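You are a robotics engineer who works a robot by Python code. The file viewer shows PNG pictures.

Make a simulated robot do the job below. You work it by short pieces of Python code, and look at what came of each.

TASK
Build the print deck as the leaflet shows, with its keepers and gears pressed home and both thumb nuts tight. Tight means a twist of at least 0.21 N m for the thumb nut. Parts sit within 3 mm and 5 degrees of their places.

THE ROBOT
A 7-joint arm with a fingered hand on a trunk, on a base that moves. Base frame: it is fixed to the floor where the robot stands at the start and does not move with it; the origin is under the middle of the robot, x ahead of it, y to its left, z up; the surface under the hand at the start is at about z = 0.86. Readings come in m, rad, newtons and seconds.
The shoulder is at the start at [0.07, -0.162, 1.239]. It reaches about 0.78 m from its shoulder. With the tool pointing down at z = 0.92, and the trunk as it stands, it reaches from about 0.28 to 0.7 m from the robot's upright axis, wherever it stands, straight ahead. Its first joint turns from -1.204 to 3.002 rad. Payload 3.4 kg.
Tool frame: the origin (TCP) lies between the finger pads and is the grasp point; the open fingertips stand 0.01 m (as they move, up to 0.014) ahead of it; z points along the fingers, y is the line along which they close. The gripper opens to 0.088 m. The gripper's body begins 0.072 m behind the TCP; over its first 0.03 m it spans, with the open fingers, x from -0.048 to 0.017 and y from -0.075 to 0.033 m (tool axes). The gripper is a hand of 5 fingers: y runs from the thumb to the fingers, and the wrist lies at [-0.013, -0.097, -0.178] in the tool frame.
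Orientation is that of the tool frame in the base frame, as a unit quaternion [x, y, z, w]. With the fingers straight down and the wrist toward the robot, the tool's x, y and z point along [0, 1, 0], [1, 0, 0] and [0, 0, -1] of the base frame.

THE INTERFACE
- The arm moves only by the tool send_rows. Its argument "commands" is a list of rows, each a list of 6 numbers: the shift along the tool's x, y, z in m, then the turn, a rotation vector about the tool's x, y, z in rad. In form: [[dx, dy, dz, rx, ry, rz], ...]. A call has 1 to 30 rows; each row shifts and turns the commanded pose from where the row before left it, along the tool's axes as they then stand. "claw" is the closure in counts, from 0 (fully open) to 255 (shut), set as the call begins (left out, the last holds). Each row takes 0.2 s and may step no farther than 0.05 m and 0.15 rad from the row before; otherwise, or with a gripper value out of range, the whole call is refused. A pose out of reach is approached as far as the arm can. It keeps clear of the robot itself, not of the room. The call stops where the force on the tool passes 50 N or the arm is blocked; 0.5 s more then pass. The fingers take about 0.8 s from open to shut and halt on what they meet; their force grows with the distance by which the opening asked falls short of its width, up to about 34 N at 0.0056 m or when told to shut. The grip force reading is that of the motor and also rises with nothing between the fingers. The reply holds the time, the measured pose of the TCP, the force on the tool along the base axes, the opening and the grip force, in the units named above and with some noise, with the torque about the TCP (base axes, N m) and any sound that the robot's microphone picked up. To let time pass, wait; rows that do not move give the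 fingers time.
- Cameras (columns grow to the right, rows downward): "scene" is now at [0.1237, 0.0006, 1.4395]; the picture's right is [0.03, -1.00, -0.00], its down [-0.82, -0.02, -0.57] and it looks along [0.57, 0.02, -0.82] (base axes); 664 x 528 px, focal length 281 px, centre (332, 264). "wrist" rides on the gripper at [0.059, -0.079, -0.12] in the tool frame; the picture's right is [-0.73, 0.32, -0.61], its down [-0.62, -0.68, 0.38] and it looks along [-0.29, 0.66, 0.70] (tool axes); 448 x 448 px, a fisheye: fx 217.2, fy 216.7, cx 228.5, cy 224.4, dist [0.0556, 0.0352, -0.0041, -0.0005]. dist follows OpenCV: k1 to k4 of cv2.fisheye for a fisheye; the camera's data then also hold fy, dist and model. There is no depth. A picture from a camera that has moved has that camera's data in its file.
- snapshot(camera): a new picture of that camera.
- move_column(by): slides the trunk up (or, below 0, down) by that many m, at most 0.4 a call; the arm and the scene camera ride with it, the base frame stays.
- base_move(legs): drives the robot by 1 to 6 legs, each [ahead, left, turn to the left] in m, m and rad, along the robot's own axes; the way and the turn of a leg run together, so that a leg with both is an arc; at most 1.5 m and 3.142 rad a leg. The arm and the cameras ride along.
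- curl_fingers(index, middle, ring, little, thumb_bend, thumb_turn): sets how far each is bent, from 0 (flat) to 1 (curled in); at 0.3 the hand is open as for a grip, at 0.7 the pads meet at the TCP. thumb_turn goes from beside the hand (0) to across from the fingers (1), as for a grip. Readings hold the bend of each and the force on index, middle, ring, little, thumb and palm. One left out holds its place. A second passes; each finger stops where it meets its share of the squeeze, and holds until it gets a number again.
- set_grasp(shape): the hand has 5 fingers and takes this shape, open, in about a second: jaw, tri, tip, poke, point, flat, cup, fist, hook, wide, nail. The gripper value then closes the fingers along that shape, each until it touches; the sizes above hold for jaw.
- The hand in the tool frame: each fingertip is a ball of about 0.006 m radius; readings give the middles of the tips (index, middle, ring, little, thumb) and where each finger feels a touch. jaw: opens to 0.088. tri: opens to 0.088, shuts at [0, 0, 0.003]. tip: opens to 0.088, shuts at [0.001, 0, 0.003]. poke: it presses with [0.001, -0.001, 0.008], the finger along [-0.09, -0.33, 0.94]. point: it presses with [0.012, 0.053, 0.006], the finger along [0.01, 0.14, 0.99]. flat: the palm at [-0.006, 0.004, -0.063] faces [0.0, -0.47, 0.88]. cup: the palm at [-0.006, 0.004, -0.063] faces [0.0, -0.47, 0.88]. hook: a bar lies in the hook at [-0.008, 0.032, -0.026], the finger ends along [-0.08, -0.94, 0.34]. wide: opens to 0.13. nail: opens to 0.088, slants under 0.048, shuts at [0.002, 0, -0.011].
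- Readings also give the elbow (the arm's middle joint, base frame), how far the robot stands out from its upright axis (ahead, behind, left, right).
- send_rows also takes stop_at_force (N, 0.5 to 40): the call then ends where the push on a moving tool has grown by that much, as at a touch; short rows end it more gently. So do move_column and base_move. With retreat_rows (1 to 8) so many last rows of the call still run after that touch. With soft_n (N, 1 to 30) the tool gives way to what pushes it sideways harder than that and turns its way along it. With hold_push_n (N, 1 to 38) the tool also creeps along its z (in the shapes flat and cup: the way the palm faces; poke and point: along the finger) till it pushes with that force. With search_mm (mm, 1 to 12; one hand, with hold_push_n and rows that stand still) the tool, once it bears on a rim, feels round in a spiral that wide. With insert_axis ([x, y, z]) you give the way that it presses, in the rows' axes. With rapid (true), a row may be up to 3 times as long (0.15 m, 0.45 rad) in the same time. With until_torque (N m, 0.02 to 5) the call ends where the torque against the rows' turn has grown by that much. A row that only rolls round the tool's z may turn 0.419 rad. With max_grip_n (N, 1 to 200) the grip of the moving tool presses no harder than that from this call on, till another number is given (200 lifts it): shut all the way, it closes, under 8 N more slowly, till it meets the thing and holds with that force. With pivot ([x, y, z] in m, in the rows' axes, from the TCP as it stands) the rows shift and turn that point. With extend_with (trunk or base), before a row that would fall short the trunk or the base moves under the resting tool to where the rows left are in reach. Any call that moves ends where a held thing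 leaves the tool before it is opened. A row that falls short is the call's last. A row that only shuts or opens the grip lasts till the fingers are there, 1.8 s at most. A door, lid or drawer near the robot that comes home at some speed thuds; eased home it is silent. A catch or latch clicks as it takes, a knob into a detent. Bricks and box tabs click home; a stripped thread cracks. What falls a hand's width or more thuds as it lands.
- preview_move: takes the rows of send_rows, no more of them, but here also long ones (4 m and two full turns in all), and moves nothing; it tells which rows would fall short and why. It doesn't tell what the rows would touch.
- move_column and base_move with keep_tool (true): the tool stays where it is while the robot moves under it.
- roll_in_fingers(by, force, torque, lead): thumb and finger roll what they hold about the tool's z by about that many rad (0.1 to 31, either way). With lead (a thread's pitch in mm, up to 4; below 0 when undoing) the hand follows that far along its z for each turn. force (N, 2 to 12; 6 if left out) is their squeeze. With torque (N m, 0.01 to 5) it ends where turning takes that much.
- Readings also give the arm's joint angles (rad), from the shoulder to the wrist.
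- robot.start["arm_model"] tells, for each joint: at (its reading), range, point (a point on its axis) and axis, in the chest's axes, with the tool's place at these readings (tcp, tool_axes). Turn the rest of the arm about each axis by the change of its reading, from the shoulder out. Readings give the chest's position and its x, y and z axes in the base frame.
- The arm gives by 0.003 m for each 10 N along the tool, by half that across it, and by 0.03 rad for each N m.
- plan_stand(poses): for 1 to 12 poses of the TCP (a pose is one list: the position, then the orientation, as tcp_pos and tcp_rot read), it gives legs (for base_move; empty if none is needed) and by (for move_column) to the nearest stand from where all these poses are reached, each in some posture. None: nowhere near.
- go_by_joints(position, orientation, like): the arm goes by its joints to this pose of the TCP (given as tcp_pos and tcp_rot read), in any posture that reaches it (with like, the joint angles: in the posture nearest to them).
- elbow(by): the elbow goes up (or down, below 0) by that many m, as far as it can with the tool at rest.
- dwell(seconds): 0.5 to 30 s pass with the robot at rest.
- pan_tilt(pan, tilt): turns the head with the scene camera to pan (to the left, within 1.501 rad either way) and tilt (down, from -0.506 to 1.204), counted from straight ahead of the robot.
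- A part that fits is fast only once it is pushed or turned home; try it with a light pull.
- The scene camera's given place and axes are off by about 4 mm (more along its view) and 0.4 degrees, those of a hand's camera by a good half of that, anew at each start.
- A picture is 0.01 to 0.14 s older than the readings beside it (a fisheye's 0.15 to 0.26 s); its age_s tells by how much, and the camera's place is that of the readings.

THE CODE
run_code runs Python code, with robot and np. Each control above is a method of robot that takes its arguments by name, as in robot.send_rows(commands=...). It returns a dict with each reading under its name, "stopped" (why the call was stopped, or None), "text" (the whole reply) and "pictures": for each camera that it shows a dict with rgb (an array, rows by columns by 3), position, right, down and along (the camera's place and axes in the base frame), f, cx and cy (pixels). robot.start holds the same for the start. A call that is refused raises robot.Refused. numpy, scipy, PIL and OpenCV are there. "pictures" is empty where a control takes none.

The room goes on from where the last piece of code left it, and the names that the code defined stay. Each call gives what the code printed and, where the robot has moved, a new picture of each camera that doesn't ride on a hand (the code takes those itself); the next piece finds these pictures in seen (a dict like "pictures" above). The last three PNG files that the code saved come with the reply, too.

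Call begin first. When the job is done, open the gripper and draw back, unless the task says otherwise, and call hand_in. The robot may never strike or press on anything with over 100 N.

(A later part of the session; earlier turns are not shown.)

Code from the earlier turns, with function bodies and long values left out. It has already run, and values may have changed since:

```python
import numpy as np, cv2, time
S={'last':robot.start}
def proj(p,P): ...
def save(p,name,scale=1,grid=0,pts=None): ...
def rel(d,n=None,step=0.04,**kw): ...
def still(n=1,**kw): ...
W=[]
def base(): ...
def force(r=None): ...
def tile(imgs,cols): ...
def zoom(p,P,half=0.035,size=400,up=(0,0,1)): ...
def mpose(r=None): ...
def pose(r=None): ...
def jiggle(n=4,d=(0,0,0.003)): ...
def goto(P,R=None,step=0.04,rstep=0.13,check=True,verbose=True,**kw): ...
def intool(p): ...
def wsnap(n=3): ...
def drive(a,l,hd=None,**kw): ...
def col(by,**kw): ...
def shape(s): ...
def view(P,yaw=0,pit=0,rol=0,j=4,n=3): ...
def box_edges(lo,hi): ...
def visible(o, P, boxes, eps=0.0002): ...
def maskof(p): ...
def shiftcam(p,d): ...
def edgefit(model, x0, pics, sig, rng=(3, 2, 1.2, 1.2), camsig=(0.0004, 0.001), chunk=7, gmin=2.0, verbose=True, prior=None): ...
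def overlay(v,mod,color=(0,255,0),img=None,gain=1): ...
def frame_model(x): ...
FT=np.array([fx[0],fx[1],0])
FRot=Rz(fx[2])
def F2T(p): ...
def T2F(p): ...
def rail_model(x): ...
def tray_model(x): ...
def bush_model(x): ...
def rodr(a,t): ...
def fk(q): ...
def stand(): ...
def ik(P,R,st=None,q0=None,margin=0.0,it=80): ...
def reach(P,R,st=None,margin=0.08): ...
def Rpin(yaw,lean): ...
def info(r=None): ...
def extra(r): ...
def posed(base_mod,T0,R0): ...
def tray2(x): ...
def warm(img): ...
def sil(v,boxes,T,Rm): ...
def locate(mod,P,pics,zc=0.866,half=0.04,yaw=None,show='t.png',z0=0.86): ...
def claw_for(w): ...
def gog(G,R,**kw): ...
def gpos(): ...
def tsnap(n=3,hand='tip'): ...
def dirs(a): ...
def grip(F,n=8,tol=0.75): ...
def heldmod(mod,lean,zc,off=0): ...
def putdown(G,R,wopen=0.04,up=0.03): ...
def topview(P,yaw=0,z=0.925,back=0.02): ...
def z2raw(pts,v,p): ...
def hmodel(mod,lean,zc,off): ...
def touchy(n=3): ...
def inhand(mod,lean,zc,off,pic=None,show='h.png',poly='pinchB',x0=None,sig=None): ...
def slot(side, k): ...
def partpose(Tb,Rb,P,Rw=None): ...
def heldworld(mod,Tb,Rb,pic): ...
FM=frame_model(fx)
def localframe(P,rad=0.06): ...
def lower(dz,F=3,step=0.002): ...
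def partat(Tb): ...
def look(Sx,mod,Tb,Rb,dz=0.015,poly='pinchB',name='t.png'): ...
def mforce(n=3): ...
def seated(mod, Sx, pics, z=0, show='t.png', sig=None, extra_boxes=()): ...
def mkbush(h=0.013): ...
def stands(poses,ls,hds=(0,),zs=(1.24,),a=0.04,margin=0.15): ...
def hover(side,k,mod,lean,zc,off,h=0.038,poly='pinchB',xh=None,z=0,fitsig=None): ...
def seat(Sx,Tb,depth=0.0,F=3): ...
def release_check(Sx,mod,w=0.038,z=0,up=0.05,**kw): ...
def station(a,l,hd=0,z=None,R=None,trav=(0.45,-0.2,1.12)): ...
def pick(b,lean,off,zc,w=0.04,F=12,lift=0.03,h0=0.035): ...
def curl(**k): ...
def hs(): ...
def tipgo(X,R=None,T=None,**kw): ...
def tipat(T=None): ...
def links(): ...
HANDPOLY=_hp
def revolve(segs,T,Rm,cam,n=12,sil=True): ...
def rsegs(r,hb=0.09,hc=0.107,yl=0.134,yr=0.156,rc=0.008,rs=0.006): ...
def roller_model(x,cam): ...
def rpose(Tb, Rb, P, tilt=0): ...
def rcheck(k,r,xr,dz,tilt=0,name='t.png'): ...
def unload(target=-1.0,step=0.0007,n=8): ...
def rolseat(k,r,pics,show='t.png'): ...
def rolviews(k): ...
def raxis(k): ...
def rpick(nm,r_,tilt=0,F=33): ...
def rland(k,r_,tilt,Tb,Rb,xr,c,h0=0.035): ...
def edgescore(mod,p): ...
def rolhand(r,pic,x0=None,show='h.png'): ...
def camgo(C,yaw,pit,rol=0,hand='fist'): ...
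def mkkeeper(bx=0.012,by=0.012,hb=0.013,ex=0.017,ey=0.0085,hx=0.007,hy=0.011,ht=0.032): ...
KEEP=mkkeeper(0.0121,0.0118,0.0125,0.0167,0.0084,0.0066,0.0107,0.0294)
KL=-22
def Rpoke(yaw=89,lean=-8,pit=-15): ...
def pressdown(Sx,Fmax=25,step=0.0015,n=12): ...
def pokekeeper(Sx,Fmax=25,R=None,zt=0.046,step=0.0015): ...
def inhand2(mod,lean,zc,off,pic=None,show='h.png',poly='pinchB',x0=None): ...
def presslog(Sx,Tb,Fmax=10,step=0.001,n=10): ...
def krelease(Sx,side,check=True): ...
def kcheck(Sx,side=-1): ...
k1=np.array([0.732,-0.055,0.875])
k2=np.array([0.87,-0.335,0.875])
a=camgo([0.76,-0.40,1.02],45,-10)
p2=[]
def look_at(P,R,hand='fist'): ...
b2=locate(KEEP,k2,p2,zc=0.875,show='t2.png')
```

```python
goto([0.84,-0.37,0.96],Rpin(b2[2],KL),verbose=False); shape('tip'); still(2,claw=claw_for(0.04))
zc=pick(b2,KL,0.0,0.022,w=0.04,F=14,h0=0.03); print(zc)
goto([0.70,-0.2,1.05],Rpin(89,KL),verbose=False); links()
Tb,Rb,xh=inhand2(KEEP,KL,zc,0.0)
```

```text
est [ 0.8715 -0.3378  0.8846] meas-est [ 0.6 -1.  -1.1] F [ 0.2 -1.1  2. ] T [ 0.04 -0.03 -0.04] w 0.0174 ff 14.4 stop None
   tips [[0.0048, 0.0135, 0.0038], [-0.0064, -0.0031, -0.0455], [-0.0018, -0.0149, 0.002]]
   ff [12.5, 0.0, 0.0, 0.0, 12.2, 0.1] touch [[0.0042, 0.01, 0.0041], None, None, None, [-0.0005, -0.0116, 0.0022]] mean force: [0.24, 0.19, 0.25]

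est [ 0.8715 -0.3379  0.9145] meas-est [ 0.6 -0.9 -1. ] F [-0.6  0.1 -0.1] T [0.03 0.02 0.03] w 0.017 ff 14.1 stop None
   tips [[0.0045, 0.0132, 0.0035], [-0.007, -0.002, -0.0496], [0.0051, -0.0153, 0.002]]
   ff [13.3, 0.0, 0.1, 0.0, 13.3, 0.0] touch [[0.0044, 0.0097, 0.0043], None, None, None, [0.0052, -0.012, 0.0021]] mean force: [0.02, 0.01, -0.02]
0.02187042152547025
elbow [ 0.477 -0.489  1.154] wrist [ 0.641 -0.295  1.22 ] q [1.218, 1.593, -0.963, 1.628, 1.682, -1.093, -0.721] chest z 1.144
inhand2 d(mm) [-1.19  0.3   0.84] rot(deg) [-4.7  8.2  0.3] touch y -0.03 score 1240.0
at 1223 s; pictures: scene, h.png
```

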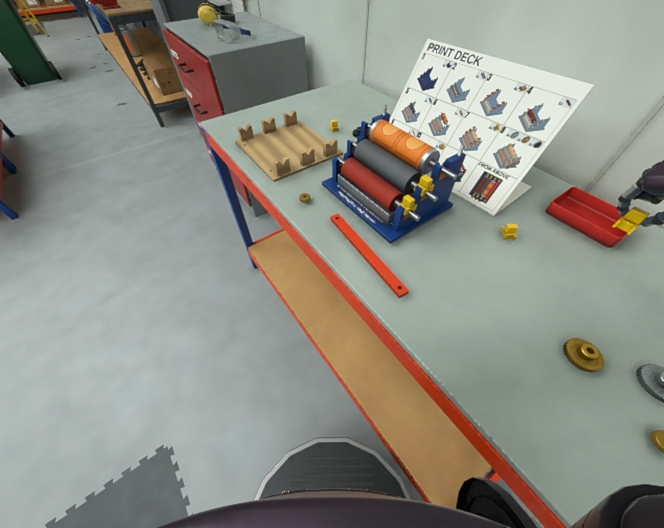

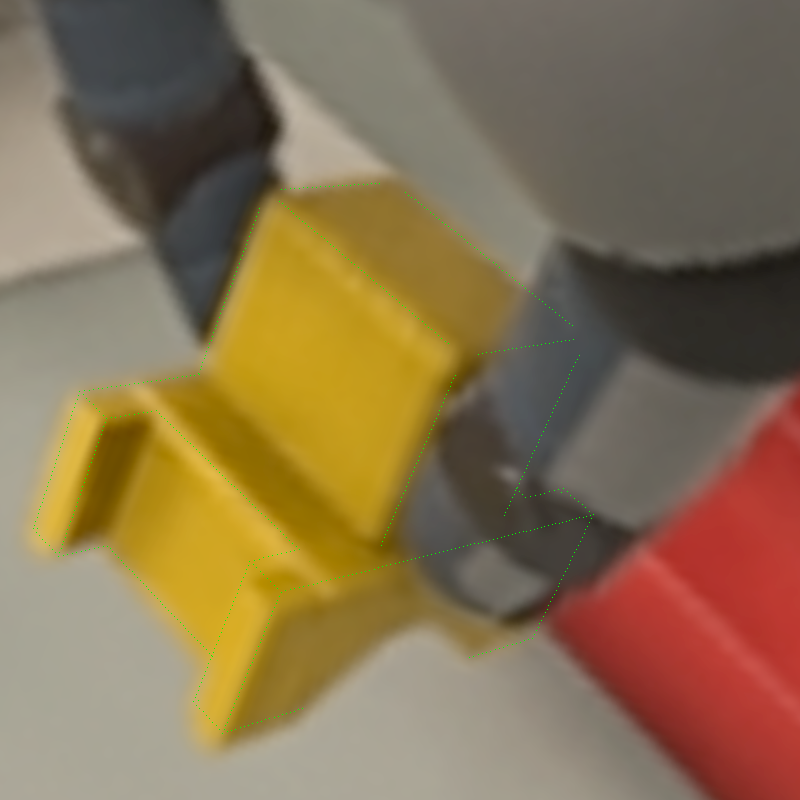

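```python
def hover2(side,k,mod,lean,zc,off,h=0.038,poly='pinchB',xh=None,fx=0.6):
    Sx=slot(side,k)
    def TR(xh):
        x=xh.copy(); x[3]*=fx; x[5]*=0.8
        return hmodel(mod,lean,zc,off)(x)[2:]
    Tb,Rb=TR(xh)
    P,R=partpose(Tb,Rb,Sx+[0,0,h])
    p,_=pose()
    if p[2]<P[2]+0.02 and np.linalg.norm(p[:2]-P[:2])>0.01: goto([p[0],p[1],P[2]+0.03],verbose=False)
    goto(P+[0,0,0.03],R,verbose=False); goto(P,R,verbose=False); jiggle(4)
    a=tsnap(4); a['hand']=[HANDPOLY[poly]]
    Tb,Rb,xh=inhand(mod,lean,zc,off,pic=a,poly=poly,x0=xh,show=None,sig=[0.002,0.0003,0.0006,0.04,0.15,0.06]); Tb,Rb=TR(xh)
    a['hand']=[HANDPOLY[poly],cv2.convexHull(proj(a,np.concatenate([np.array(e) for e in mod[0]])@(a['tcp'][1]@Rb).T+a['tcp'][0]+a['tcp'][1]@Tb).astype(np.float32))[:,0]]
    xf,_,sd=edgefit(localframe(Sx+[0,0,0.015],0.06),np.zeros(3),[a],[0.0008]*3,rng=(3,2,1.2,1.2),camsig=None,verbose=False)
    print('frame shift',(xf*1000).round(2),(sd*1000).round(2))
    v=zoom(a,Sx+[0,0,0.03],0.045,900)
    img=overlay(v,(FM[0],FM[1],FT+xf,FRot),gain=1.6); img=overlay(v,heldworld(mod,Tb,Rb,a),(255,0,0),img); save(img,'t.png')
    Sx=Sx+xf
    P,R=partpose(Tb,Rb,Sx+[0,0,h]); print('correction',((P-pose()[0])*1000).round(2)); goto(P,R,verbose=False)
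    return Sx,Tb,Rb,xh
goto([0.62,0.0,1.08],Rpin(89,KL),verbose=False)
Sx,Tb,Rb,xh=hover2(-1,3,KEEP,KL,zc,0.0,xh=xh); links(); print(extra(still(2)))
```

```text
[pose filter reset: off by [-0.0033 -0.0007 -0.0021] [-0.002  0.001 -0.002] ]
inhand d(mm) [-1.38 -0.74  0.28] rot(deg) [-0.1  7.5 -0.6] touch y -0.9 sd [ 0.4  0.3  0.4 27.2 23.7 21.2]
frame shift [-0.46  0.68  0.43] [0.46 0.41 0.54]
correction [-0.21  2.15  0.83]
elbow [ 0.511 -0.238  1.133] wrist [0.553 0.011 1.204] q [1.431, 0.744, -1.152, 1.365, 0.998, -1.159, -0.206] chest z 1.155
mean force: [0.29, 0.21, 0.06]
at 1233 s; pictures: scene, t.png
```

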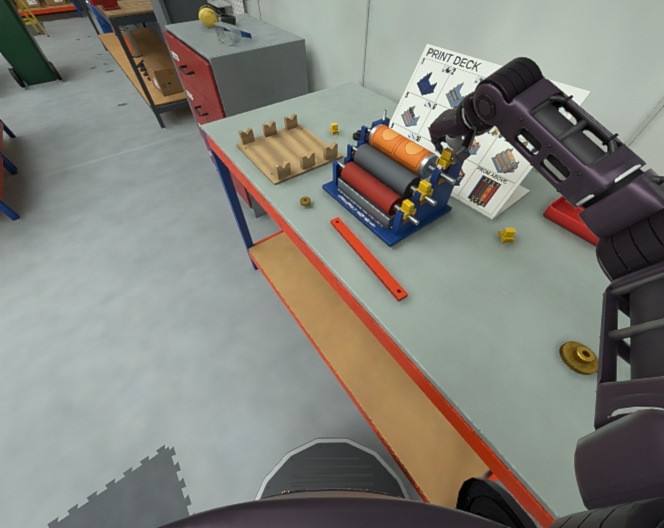

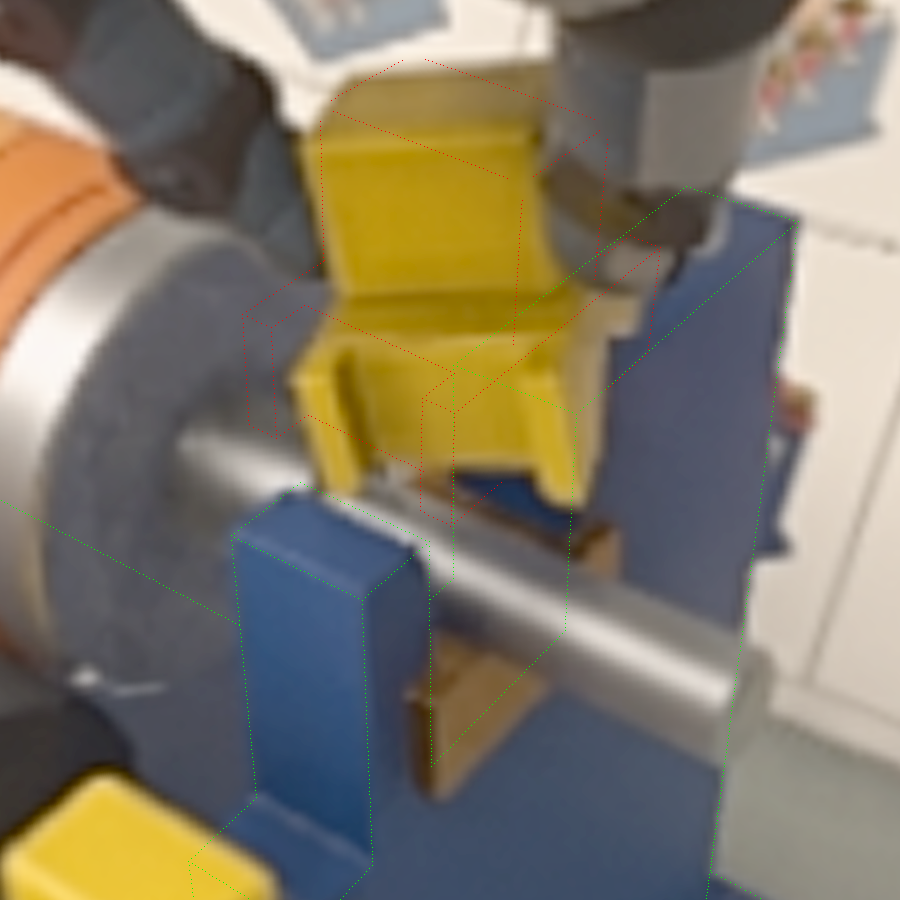

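```python
r=still(3); print(info(r),extra(r))
r=rel([0,-0.03,0.01],n=4); r=rel([-0.02,-0.13,0.0],n=8); r=still(2); print(info(r),extra(r))
a=tsnap(3); save(zoom(intool(a),[0,0,0.008],0.03,800,up=(0,0,-1)),'h.png')
```

```text
est [0.6315 0.1082 1.0411] meas-est [ 0.3 -1.7  0.1] F [-0.1 -0.   0.2] T [-0.02 -0.   -0.03] w 0.0157 ff 13.7 stop None
   tips [[0.0011, 0.0115, 0.0037], [-0.007, -0.002, -0.0496], [0.001, -0.0162, 0.0015]]
   ff [13.9, 0.0, 0.1, 0.1, 14.0, 0.0] touch [[0.0004, 0.0096, 0.003], None, None, None, [0.0009, -0.0119, 0.0025]] mean force: [-0.15, -0.18, -0.45]
est [ 0.6116 -0.052   1.0512] meas-est [ 0.3 -1.  -0.4] F [-0.7  0.  -0.7] T [ 0.01  0.   -0.01] w 0.0157 ff 13.8 stop None
   tips [[0.0008, 0.0117, 0.0036], [-0.007, -0.002, -0.0496], [0.0001, -0.0156, 0.002]]
   ff [14.0, 0.1, 0.0, 0.0, 14.0, 0.0] touch [[0.0011, 0.0106, 0.0032], None, None, None, [-0.0005, -0.0116, 0.0017]] mean force: [-0.34, -0.33, -0.15]
at 1237 s; pictures: scene, h.png
```

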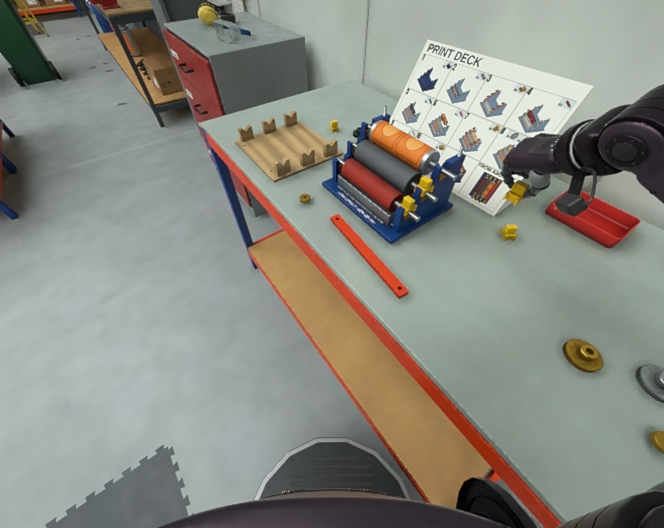

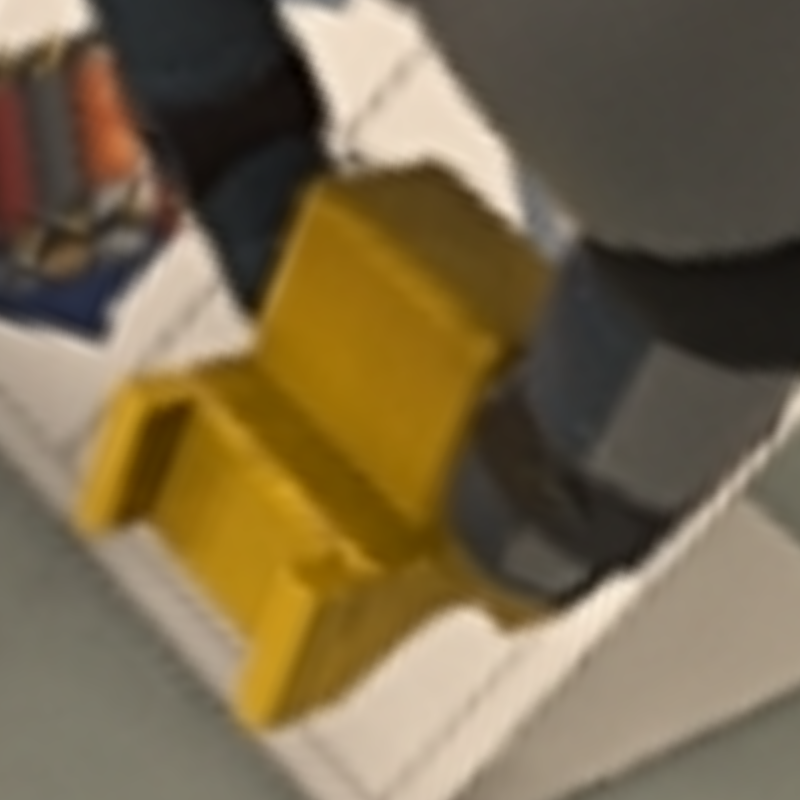

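```python
p,R=pose(); gog([0.58,-0.10,0.895],R,verbose=False)
for F in (14,9):
    still(2,claw=255,max_grip_n=F)
    for i in range(8):
        r=rel([0.002*(-1)**i,0,0.0]); t=r['fingertips']; print(F,t[0],t[4],r['finger forces'][0],r['gripper_width'])
a=tsnap(3); save(zoom(intool(a),[0,0,0.008],0.03,800,up=(0,0,-1)),'h.png')
```

```text
14 [0.0008, 0.0117, 0.0036] [0.0001, -0.0156, 0.002] 14.0 0.0157
14 [0.0008, 0.0117, 0.0036] [0.0001, -0.0156, 0.002] 13.8 0.0157
14 [0.0008, 0.0117, 0.0036] [0.0001, -0.0156, 0.002] 13.9 0.0157
14 [0.0008, 0.0117, 0.0036] [0.0001, -0.0156, 0.002] 14.0 0.0157
14 [0.0008, 0.0117, 0.0036] [0.0001, -0.0156, 0.002] 13.9 0.0157
14 [0.0008, 0.0117, 0.0036] [0.0001, -0.0156, 0.002] 14.0 0.0157
14 [0.0008, 0.0117, 0.0036] [0.0001, -0.0156, 0.002] 14.0 0.0157
14 [0.0008, 0.0117, 0.0036] [0.0001, -0.0156, 0.002] 14.1 0.0157
9 [-0.0003, 0.013, 0.0029] [0.0011, -0.0164, 0.0025] 8.3 0.0162
9 [-0.0003, 0.013, 0.0029] [0.0011, -0.0164, 0.0025] 8.4 0.0162
9 [-0.0003, 0.013, 0.0029] [0.0011, -0.0164, 0.0025] 8.4 0.0162
9 [-0.0003, 0.013, 0.0043] [-0.0011, -0.0161, 0.0023] 8.5 0.0161
9 [-0.0003, 0.013, 0.0043] [-0.0011, -0.0161, 0.0023] 8.4 0.0163
9 [-0.0003, 0.013, 0.0043] [0.0003, -0.0167, 0.0022] 8.4 0.0164
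9 [-0.0003, 0.013, 0.0043] [0.0011, -0.0165, 0.0024] 8.4 0.0169
9 [-0.0005, 0.0136, 0.0035] [-0.0001, -0.0159, 0.0013] 9.0 0.0171
at 1251 s; pictures: scene, h.png
```

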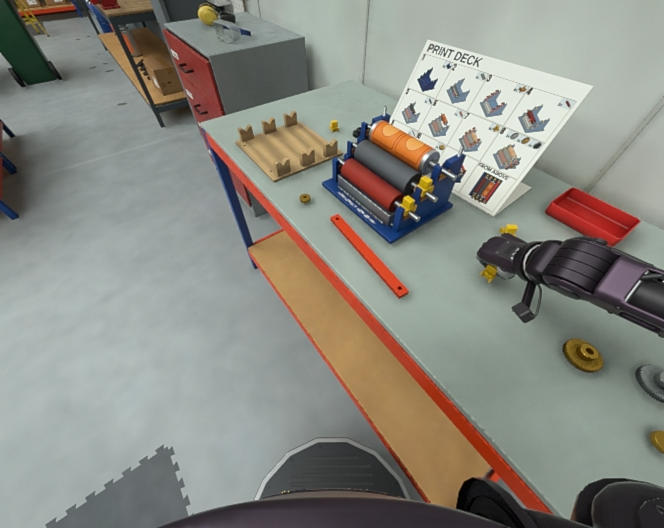

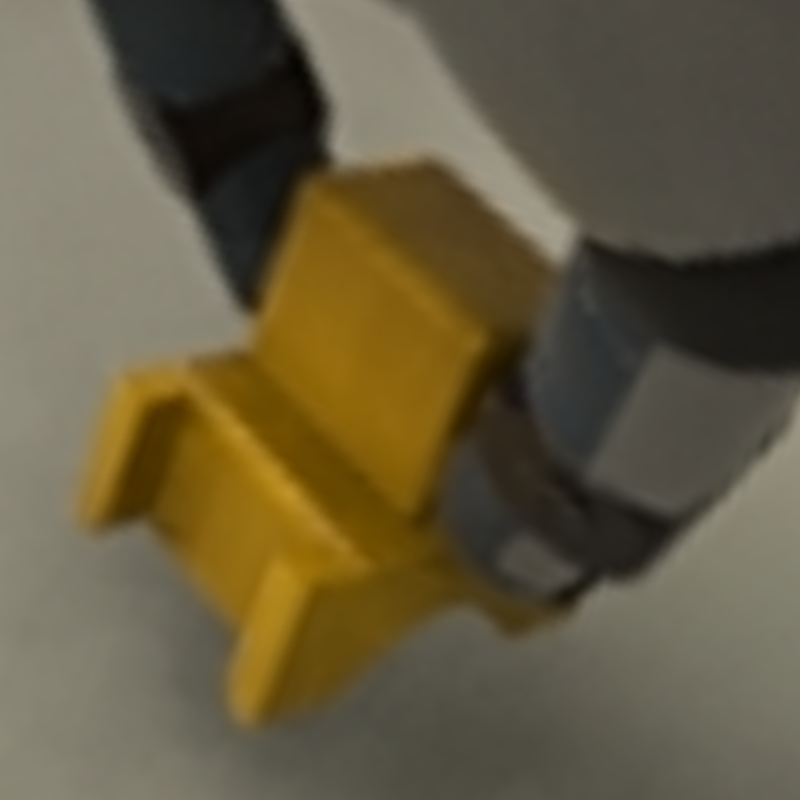

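```python
save(tile([zoom(intool(w),[0,0,0.008],0.03,600,up=(0,0,-1))['rgb'] for w in W[-4:]],2),'h.png')
Tb,Rb,xh=inhand2(KEEP,KL,zc,0.0,show='h2.png')
```

```text
inhand2 d(mm) [ 1.77 -0.89  1.48] rot(deg) [0.6 1.5 0.1] touch y -1.12 score 1042.89
at 1251 s; pictures: scene, h.png, h2.png
```

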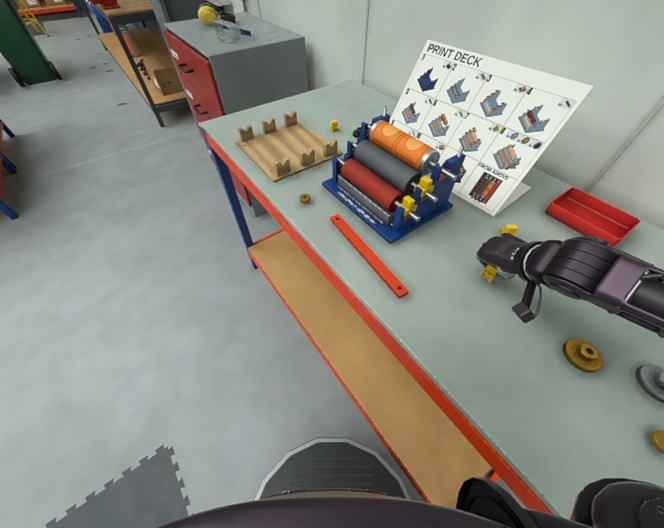

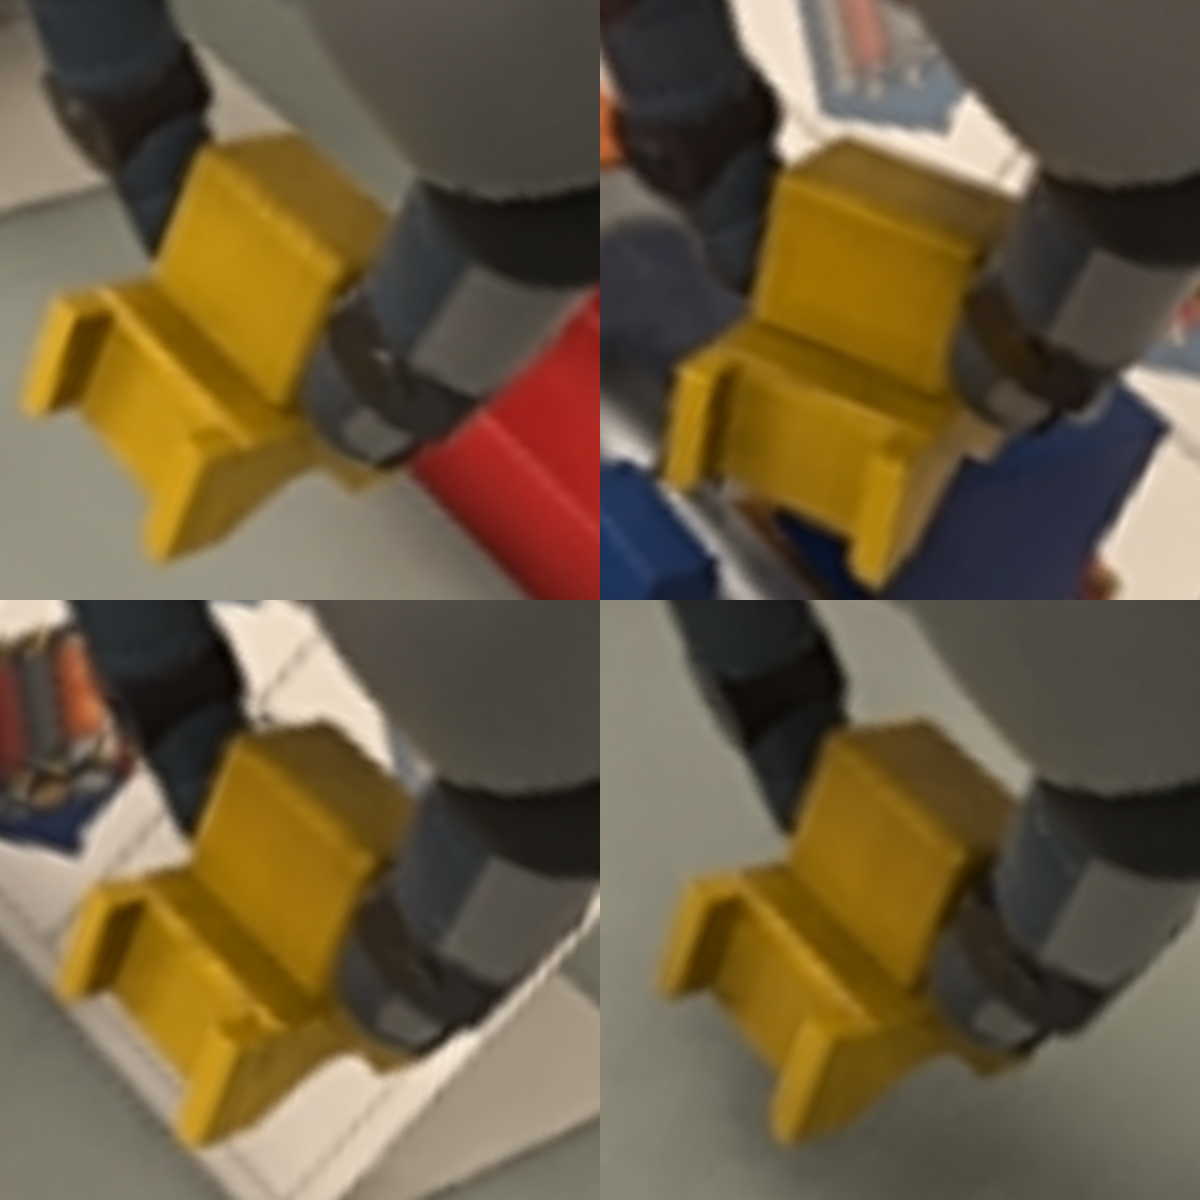

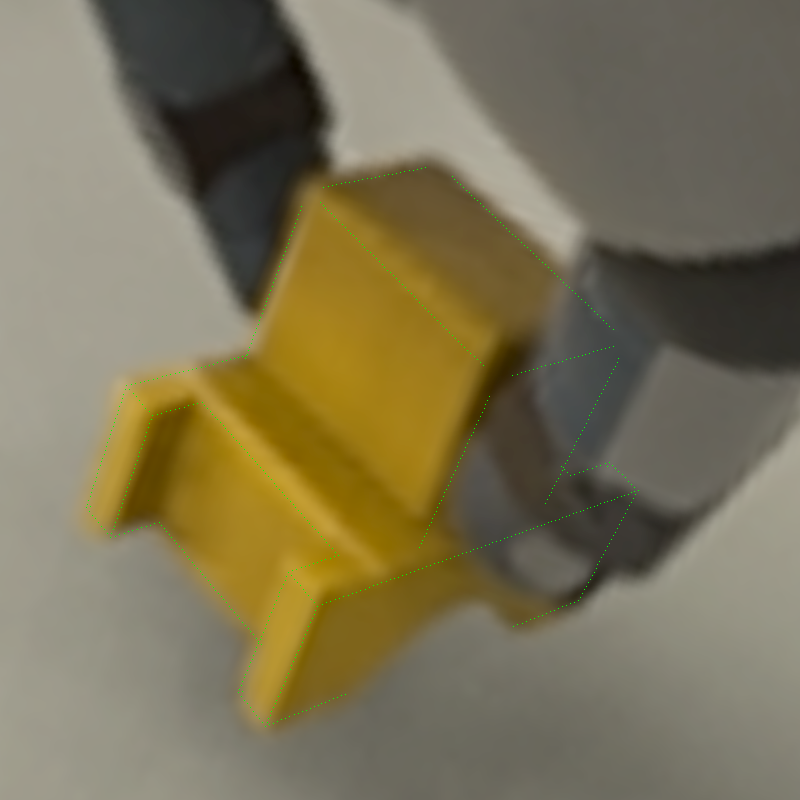

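```python
p,R=pose(); goto([p[0],p[1],1.06],verbose=False); goto([0.62,0.0,1.08],Rpin(89,KL),verbose=False)
Sx,Tb,Rb,xh=hover2(-1,3,KEEP,KL,zc,0.0,xh=xh); links(); print(extra(still(2)))
```

```text
inhand d(mm) [ 2.22 -1.11  1.77] rot(deg) [-0.9  7.7  0.8] touch y -1.42 sd [ 0.3  0.3  0.4 15.6 15.6 15.1]
frame shift [-0.34 -0.53  0.07] [0.41 0.33 0.57]
correction [-1.09 -0.28 -0.51]
elbow [ 0.511 -0.24   1.131] wrist [0.546 0.011 1.199] q [1.393, 0.749, -1.138, 1.408, 0.937, -1.166, -0.148] chest z 1.162
mean force: [-0.04, -0.25, -0.37]
at 1262 s; pictures: scene, t.png
```

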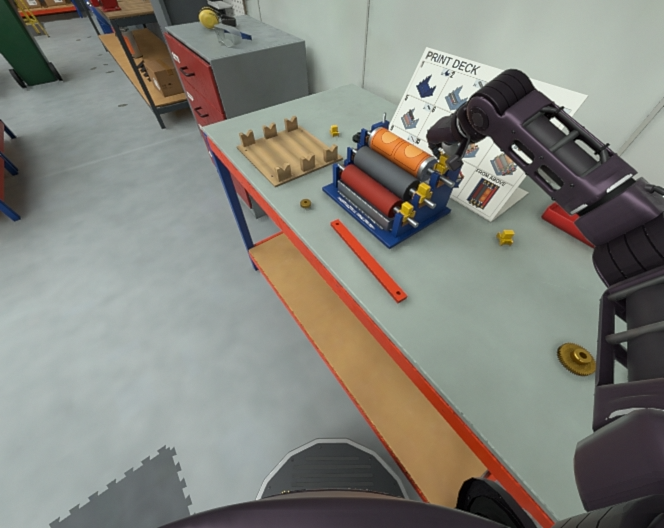

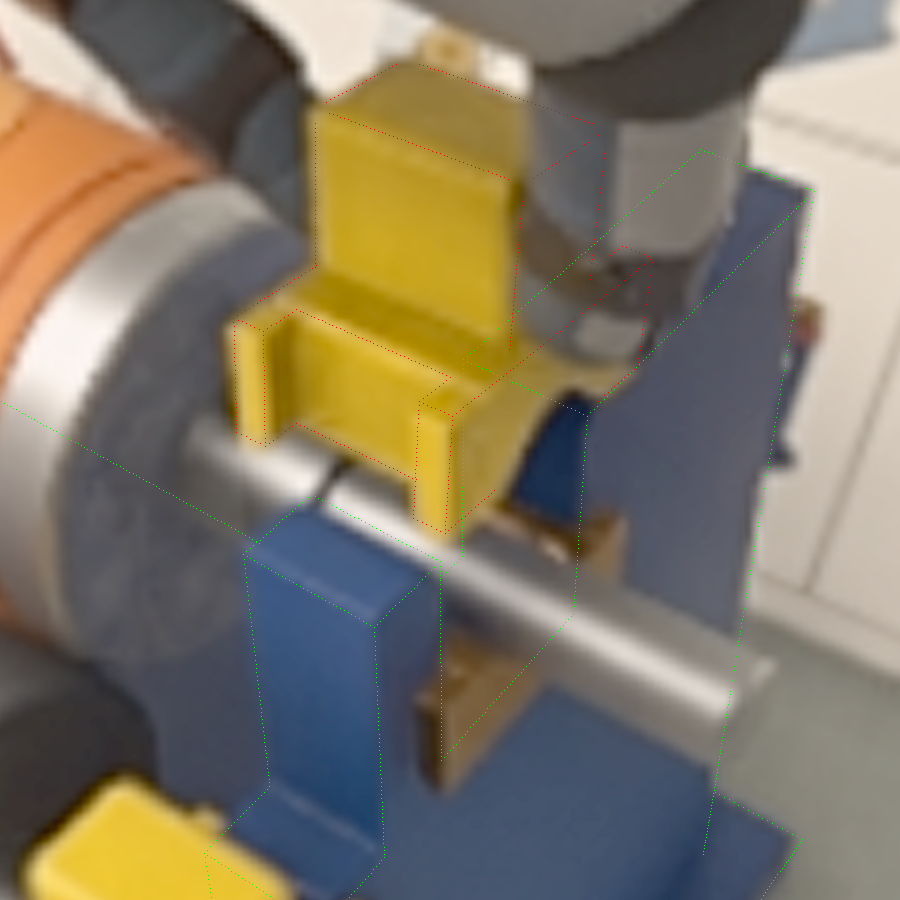

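```python
e=seat(Sx,Tb,depth=0.015,F=3); print(S['last'].get('heard'),mforce().round(1))
a=look(Sx,KEEP,Tb,Rb,dz=0.025)
```

```text
est [0.628  0.1076 1.0175] meas-est [ 0.8 -0.2  0. ] F [1.9 0.4 1.9] T [ 0.02 -0.01  0.02] w 0.016 ff 9.0 stop stopped in row 12: the force on the tool changed by as much as was asked; the commanded pose now lies on the row's line, as far along as the tool got
   tips [[-0.0005, 0.0136, 0.0035], [-0.007, -0.002, -0.0496], [0.0002, -0.0163, 0.0019]]
   ff [8.9, 0.0, 0.0, 0.0, 7.7, 0.0] touch [[-0.0006, 0.0099, 0.0032], None, None, None, [-0.0002, -0.0122, 0.0022]] heard: snap | stopped in row 12: the force on the tool chang
part - seat [ 0.  -0.  16.8]
snap [2.6 1.4 1.3]
at 1265 s; pictures: scene, t.png
```

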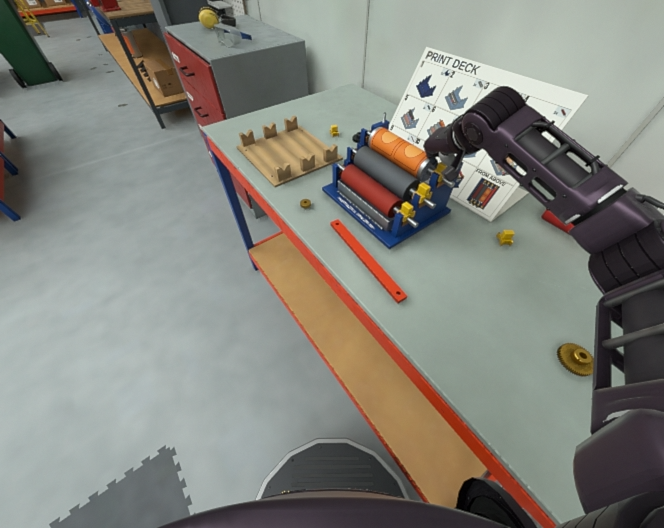

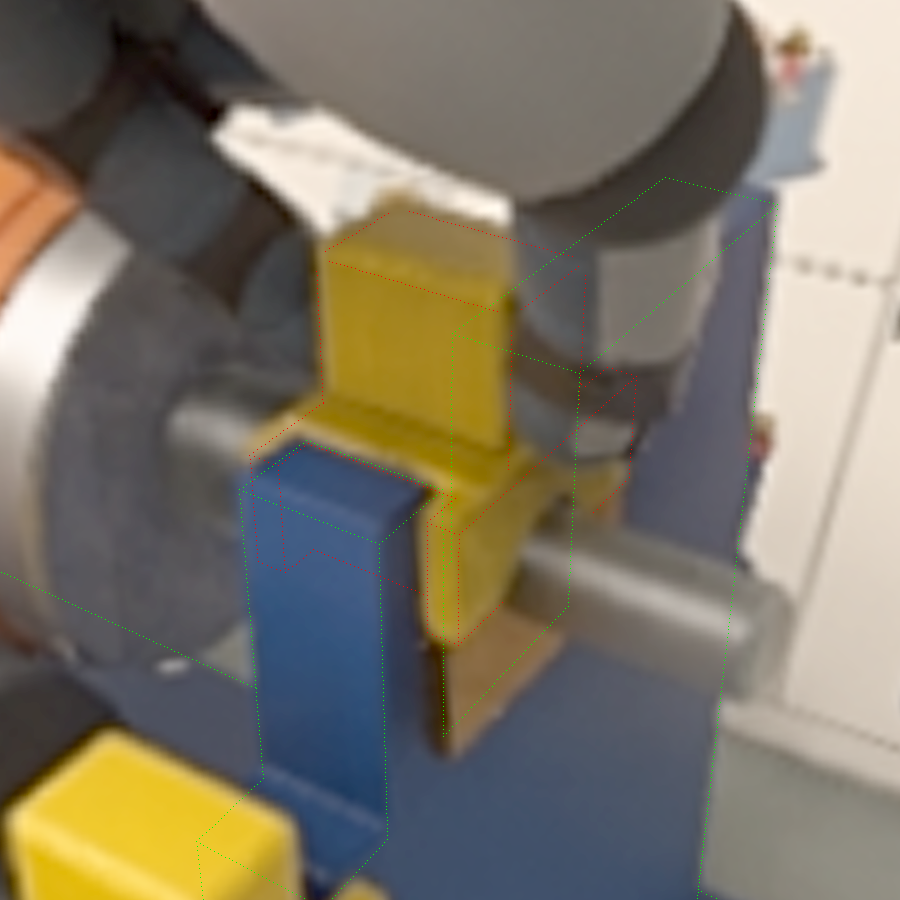

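```python
rel([0.0012,0.0005,0],meas=False)
presslog(Sx,Tb,6)
for i in range(6):
    r=rel([0,0,0.001],meas=False); f=mforce(); pm,Rm=mpose(S['last']); print('pull: meas z',round((pm+Rm@Tb-Sx)[2]*1000,1),f.round(1),r.get('heard'))
    if f[2]<-3: break
rel([0,0,-0.001*(i+1)],n=3,meas=False); print(mforce().round(1))
```

```text
meas z 16.8 F [ 0.9 -0.6  1.8] None None
meas z 16.5 F [0.4 0.1 3.5] None None
meas z 15.4 F [0.9 0.1 4.9] None None
meas z 15.0 F [1.9 0.4 7.2] None None
unloaded [0.8 0.5 1.4]
pull: meas z 18.2 [ 1.4 -0.8 -0.5] None
pull: meas z 18.5 [ 1.8 -0.4 -2.2] None
pull: meas z 18.9 [ 0.8 -1.3 -4.5] None
[ 0.9 -0.8  0.2]
at 1276 s; pictures: scene
```

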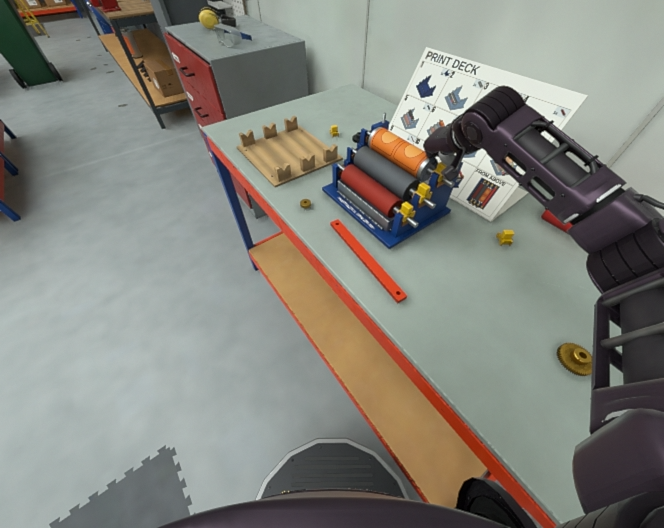

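```python
def krelease(Sx,side,check=True):
    r=still(3,claw=claw_for(0.027)); print(info(r),extra(r))
    r=rel([0,side*0.001,0.002]); r=rel([0,0,0.05],n=6); print(r.get('heard'),force(r).round(1))
    if not check: return
    jiggle(2); a=tsnap(4)
    p,R=pose(); goto(p+[0.0,-0.06,0.02 if side>0 else 0],Rpin(90,-15),verbose=False); jiggle(2); b=tsnap(4)
    return seated(KEEP,Sx,[a,b],z=0.0155)
krelease(Sx,-1,check=False)
r=rel([0,-0.02,0.01]); r=shape('poke'); still(4)
pokekeeper(Sx,20,zt=0.047,step=0.003)
x=kcheck(Sx)
```

```text
est [0.629  0.1082 1.0177] meas-est [-0.8 -0.6  0.3] F [-0.  -3.2  1.3] T [0.07 0.02 0.  ] w 0.0251 ff 0.1 stop None
   tips [[0.0005, 0.0193, 0.0042], [-0.007, -0.0031, -0.0467], [-0.0003, -0.0193, 0.0036]]
   ff [3.2, 0.1, 0.0, 0.0, 0.0, 0.0] touch [[0.0018, 0.0294, -0.0047], None, None, None, None] mean force: [-0.14, -1.56, 0.81]
None [ 0.3 -0.8 -0.4]
touch [-0.  -0.  54.8] [[0.0033, 0.0017, 0.009], None, None, None, None] None
  meas tip z 54.4 F [ 1.1 -0.6  6.2] [5.9, 0.0, 0.0, 0.1, 0.0, 0.1] [0.0024, 0.0007, 0.0025] None None
  meas tip z 54.4 F [ 0.2 -1.1  8.6] [8.7, 0.1, 0.1, 0.1, 0.0, 0.0] [0.0024, 0.0007, 0.0025] None None
  meas tip z 54.3 F [ 1.  -0.1 14.2] [13.3, 0.1, 0.0, 0.0, 0.0, 0.0] [0.0024, 0.0007, 0.0025] None None
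  meas tip z 52.8 F [ 2.7  0.  18.4] [18.6, 0.0, 0.0, 0.1, 0.0, 0.0] [0.0021, 0.0008, 0.003] None None
  meas tip z 54.3 F [ 4.   1.3 22.5] [22.7, 0.0, 0.1, 0.0, 0.0, 0.0] [0.0017, 0.0007, 0.0018] None None
None
 frame shift [-0.3 -0.4  0. ]
 frame shift [0.2 0.1 0.2]
seated d(mm) [-0.1 -0.2  2.1] rot [-0.5 -0.4 -0.8]
at 1303 s; pictures: scene, t.png
```

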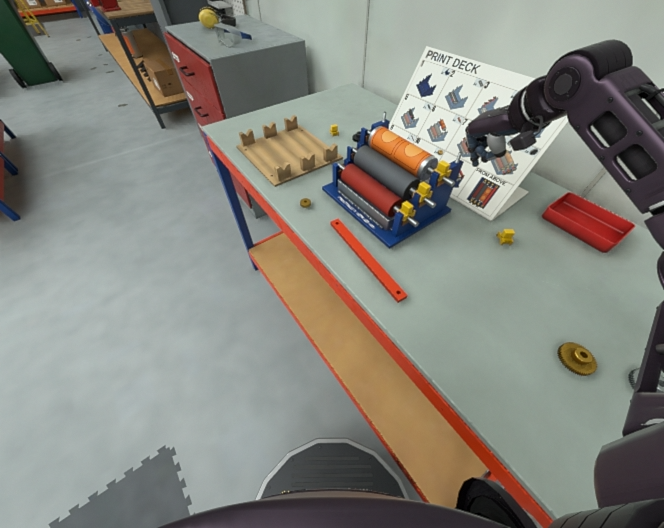

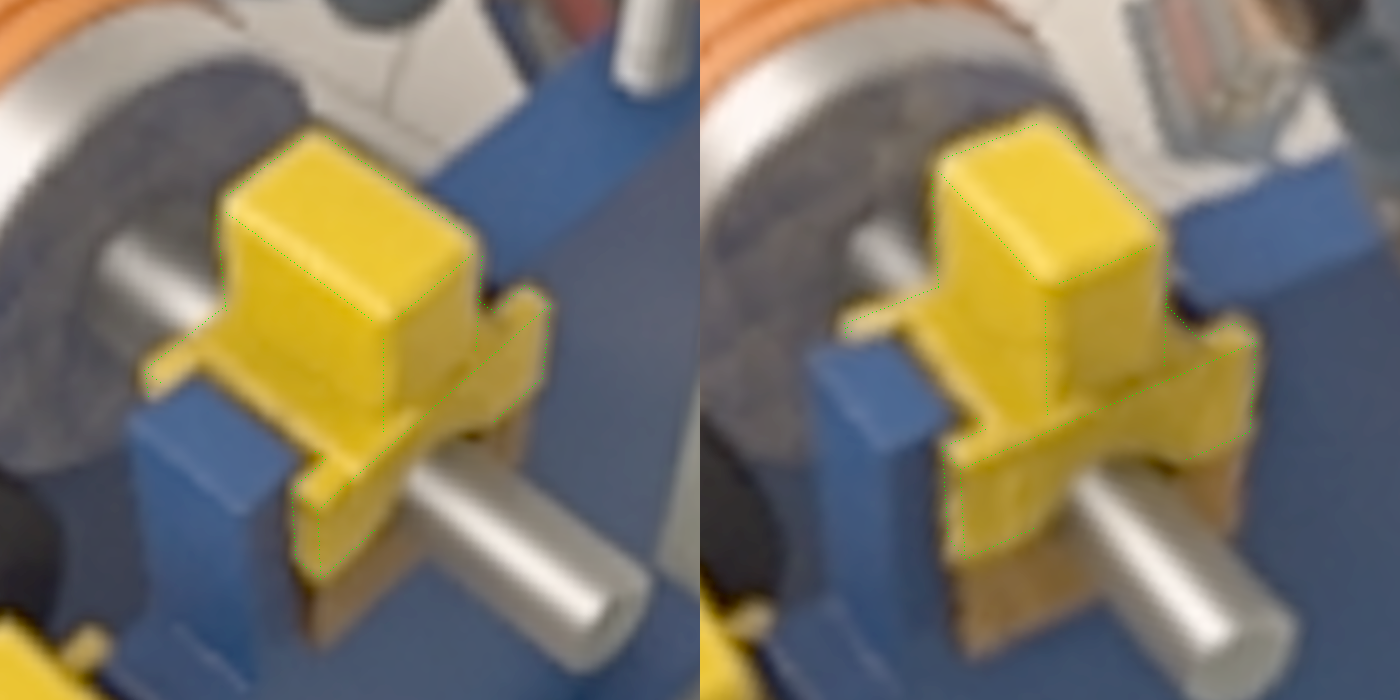

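```python
goto([0.66,-0.12,1.05],Rpin(60,0),verbose=False); shape('fist')
p1=[look_at([0.72,-0.09,0.94],Rpin(52,0)),look_at([0.70,-0.10,0.94],Rpin(90,-20))]; links()
b1=locate(KEEP,k1,p1,zc=0.875,show='t.png')
```

```text
elbow [ 0.507 -0.416  1.111] wrist [ 0.649 -0.196  1.114] q [1.023, 1.302, -1.007, 1.51, 1.464, -0.871, -0.597] chest z 1.153
locate [ 0.7335 -0.0549 51.9233] -> [ 0.7325 -0.0551 51.2219] axis -38.8 sd [0.0003 0.0003 0.6396]
at 1312 s; pictures: scene, t.png
```

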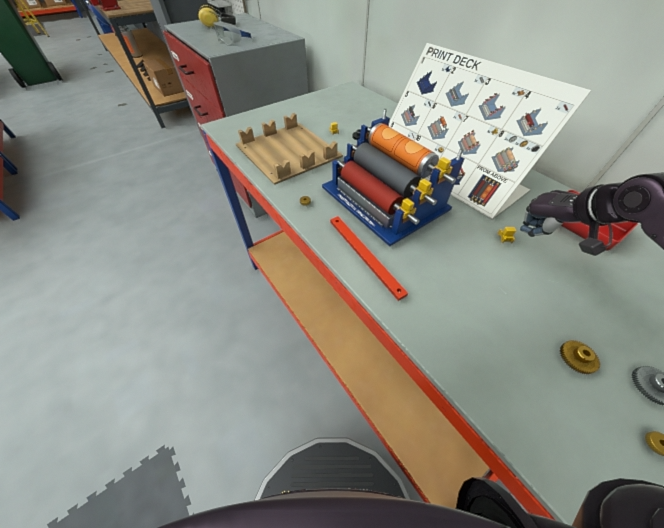

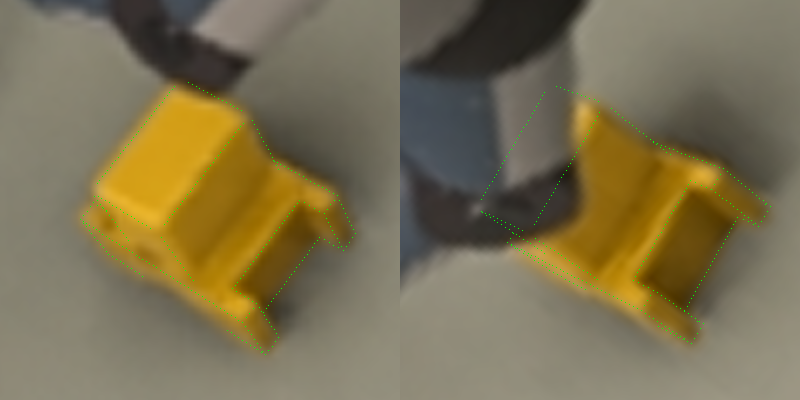

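```python
goto([0.70,-0.10,0.95],Rpin(52,0),verbose=False); shape('tip'); still(3,claw=claw_for(0.032))
zc=pick([b1[0],b1[1],b1[2]+90],0,0.0,0.023,w=0.032,F=9,h0=0.03); print(zc)
stands([(np.array([0.56,-0.05,0.885]),Rpin(75,KL)),(slot(1,1)+[0,0,0.04],Rpin(89,KL)),(slot(1,1)+[0,0,0.1],Rpin(89,KL))],[-0.1,0,0.05,0.1,0.15,0.2],hds=(54,),zs=(1.22,),a=0.045)
gog([0.56,-0.05,0.93],Rpin(-10,0),verbose=False); links()
putdown([0.56,-0.05,0.86+zc],Rpin(-10,0),wopen=0.032)
```

```text
est [ 0.7333 -0.0543  0.8861] meas-est [ 0.6 -1.3  0.7] F [ 0.4 -0.6 -0.2] T [ 0.01  0.   -0.01] w 0.0085 ff 9.1 stop None
   tips [[0.0015, 0.0104, 0.0028], [-0.0065, -0.0034, -0.0463], [0.0004, -0.01, 0.0017]]
   ff [9.3, 0.0, 0.0, 0.1, 9.3, 0.0] touch [[-0.0001, 0.0067, 0.0027], None, None, None, [-0.0002, -0.0066, 0.0025]] mean force: [-0.07, -0.05, 0.41]

est [ 0.7333 -0.0542  0.9161] meas-est [0.6 1.  0.2] F [0.1 0.  0. ] T [ 0.03  0.   -0.02] w 0.0082 ff 8.7 stop None
   tips [[-0.0003, 0.0098, 0.0035], [-0.0078, -0.0022, -0.0492], [0.0004, -0.01, 0.0017]]
   ff [8.6, 0.1, 0.0, 0.0, 8.8, 0.0] touch [[0.0002, 0.0061, 0.004], None, None, None, [0.0008, -0.008, 0.0033]] mean force: [0.1, 0.29, -0.51]
0.02305440973137607
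z 1.22 hd 54 -0.10:0 0.00:0 0.05:0 0.10:0 0.15:0 0.20:0
elbow [ 0.505 -0.271  1.235] wrist [ 0.462 -0.043  1.112] q [2.066, 0.792, -2.375, 1.927, 1.201, -1.419, 2.251] chest z 1.143
put est [ 0.56   -0.05    0.8865] meas-est [-0.   0.3  0.8] F [-0.  -0.6 -0.5] T [-0.05 -0.   -0.01] w 0.0067 ff 8.9 stop None
mean force: [0.07, 0.19, 0.03]
at 1333 s; pictures: scene
```

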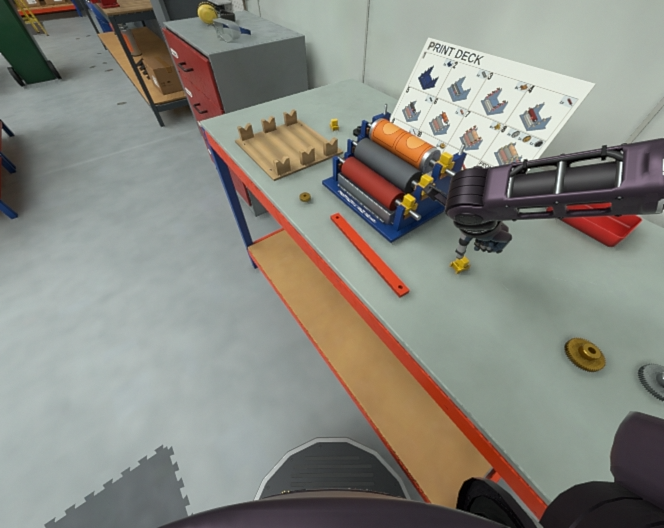

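```python
rel([0,0,0.04]); goto([0.56,-0.08,1.0],Rpin(54,0),verbose=False); col(1.23-stand()[3]); 
p,R=pose(); goto([0.52,-0.10,1.12],Rpin(54,0),verbose=False)
drive(0.042,0.08,base()[2]); print(stand(),pose()[0]); links()
goto([0.54,-0.07,1.10],Rpin(70,-10),verbose=False)
p1=[look_at([0.575,-0.09,0.95],Rpin(80,-10),'tip'),look_at([0.60,-0.08,0.95],Rpin(50,0),'tip')]; links()
b1=locate(KEEP,np.array([0.56,-0.05,0.875]),p1,zc=0.875,show='t.png')
```

```text
col est [ 0.5599 -0.0805  1.0896] meas-est [0. 0. 0.] F [ 0.4  0.3 -0.5] T [-0.01 -0.01 -0.03] w 0.0321 ff 0.0 stop None [0.0177, -0.2871, 1.2317]
drive None a,l,hd 0.0428 0.0833 48.47 est [0.5218 0.2712 1.12  ] meas-est [0. 0. 0.] F [0.6 0.6 0.4] T [-0.05 -0.02  0.  ] w 0.0321 ff 0.1 stop None
[ 0.0461  0.0829 53.8222  1.2318] [0.5218 0.2712 1.12  ]
elbow [ 0.499 -0.076  1.275] wrist [0.473 0.184 1.299] q [2.29, 1.389, -2.091, 2.251, 1.285, -1.218, 0.904] chest z 1.232
  [pose filter reset: off by [-0.0005 -0.0042  0.0015] [-0.003  0.003  0.003] ]
elbow [ 0.302 -0.249  1.167] wrist [ 0.547 -0.162  1.129] q [1.855, 2.342, -1.95, 1.799, 1.665, -0.873, -0.557] chest z 1.232
locate [  0.5596  -0.0485 -12.1875] -> [  0.5591  -0.0493 -11.3722] axis 78.6 sd [0.0003 0.0003 0.3517]
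at 1349 s; pictures: scene, t.png
```

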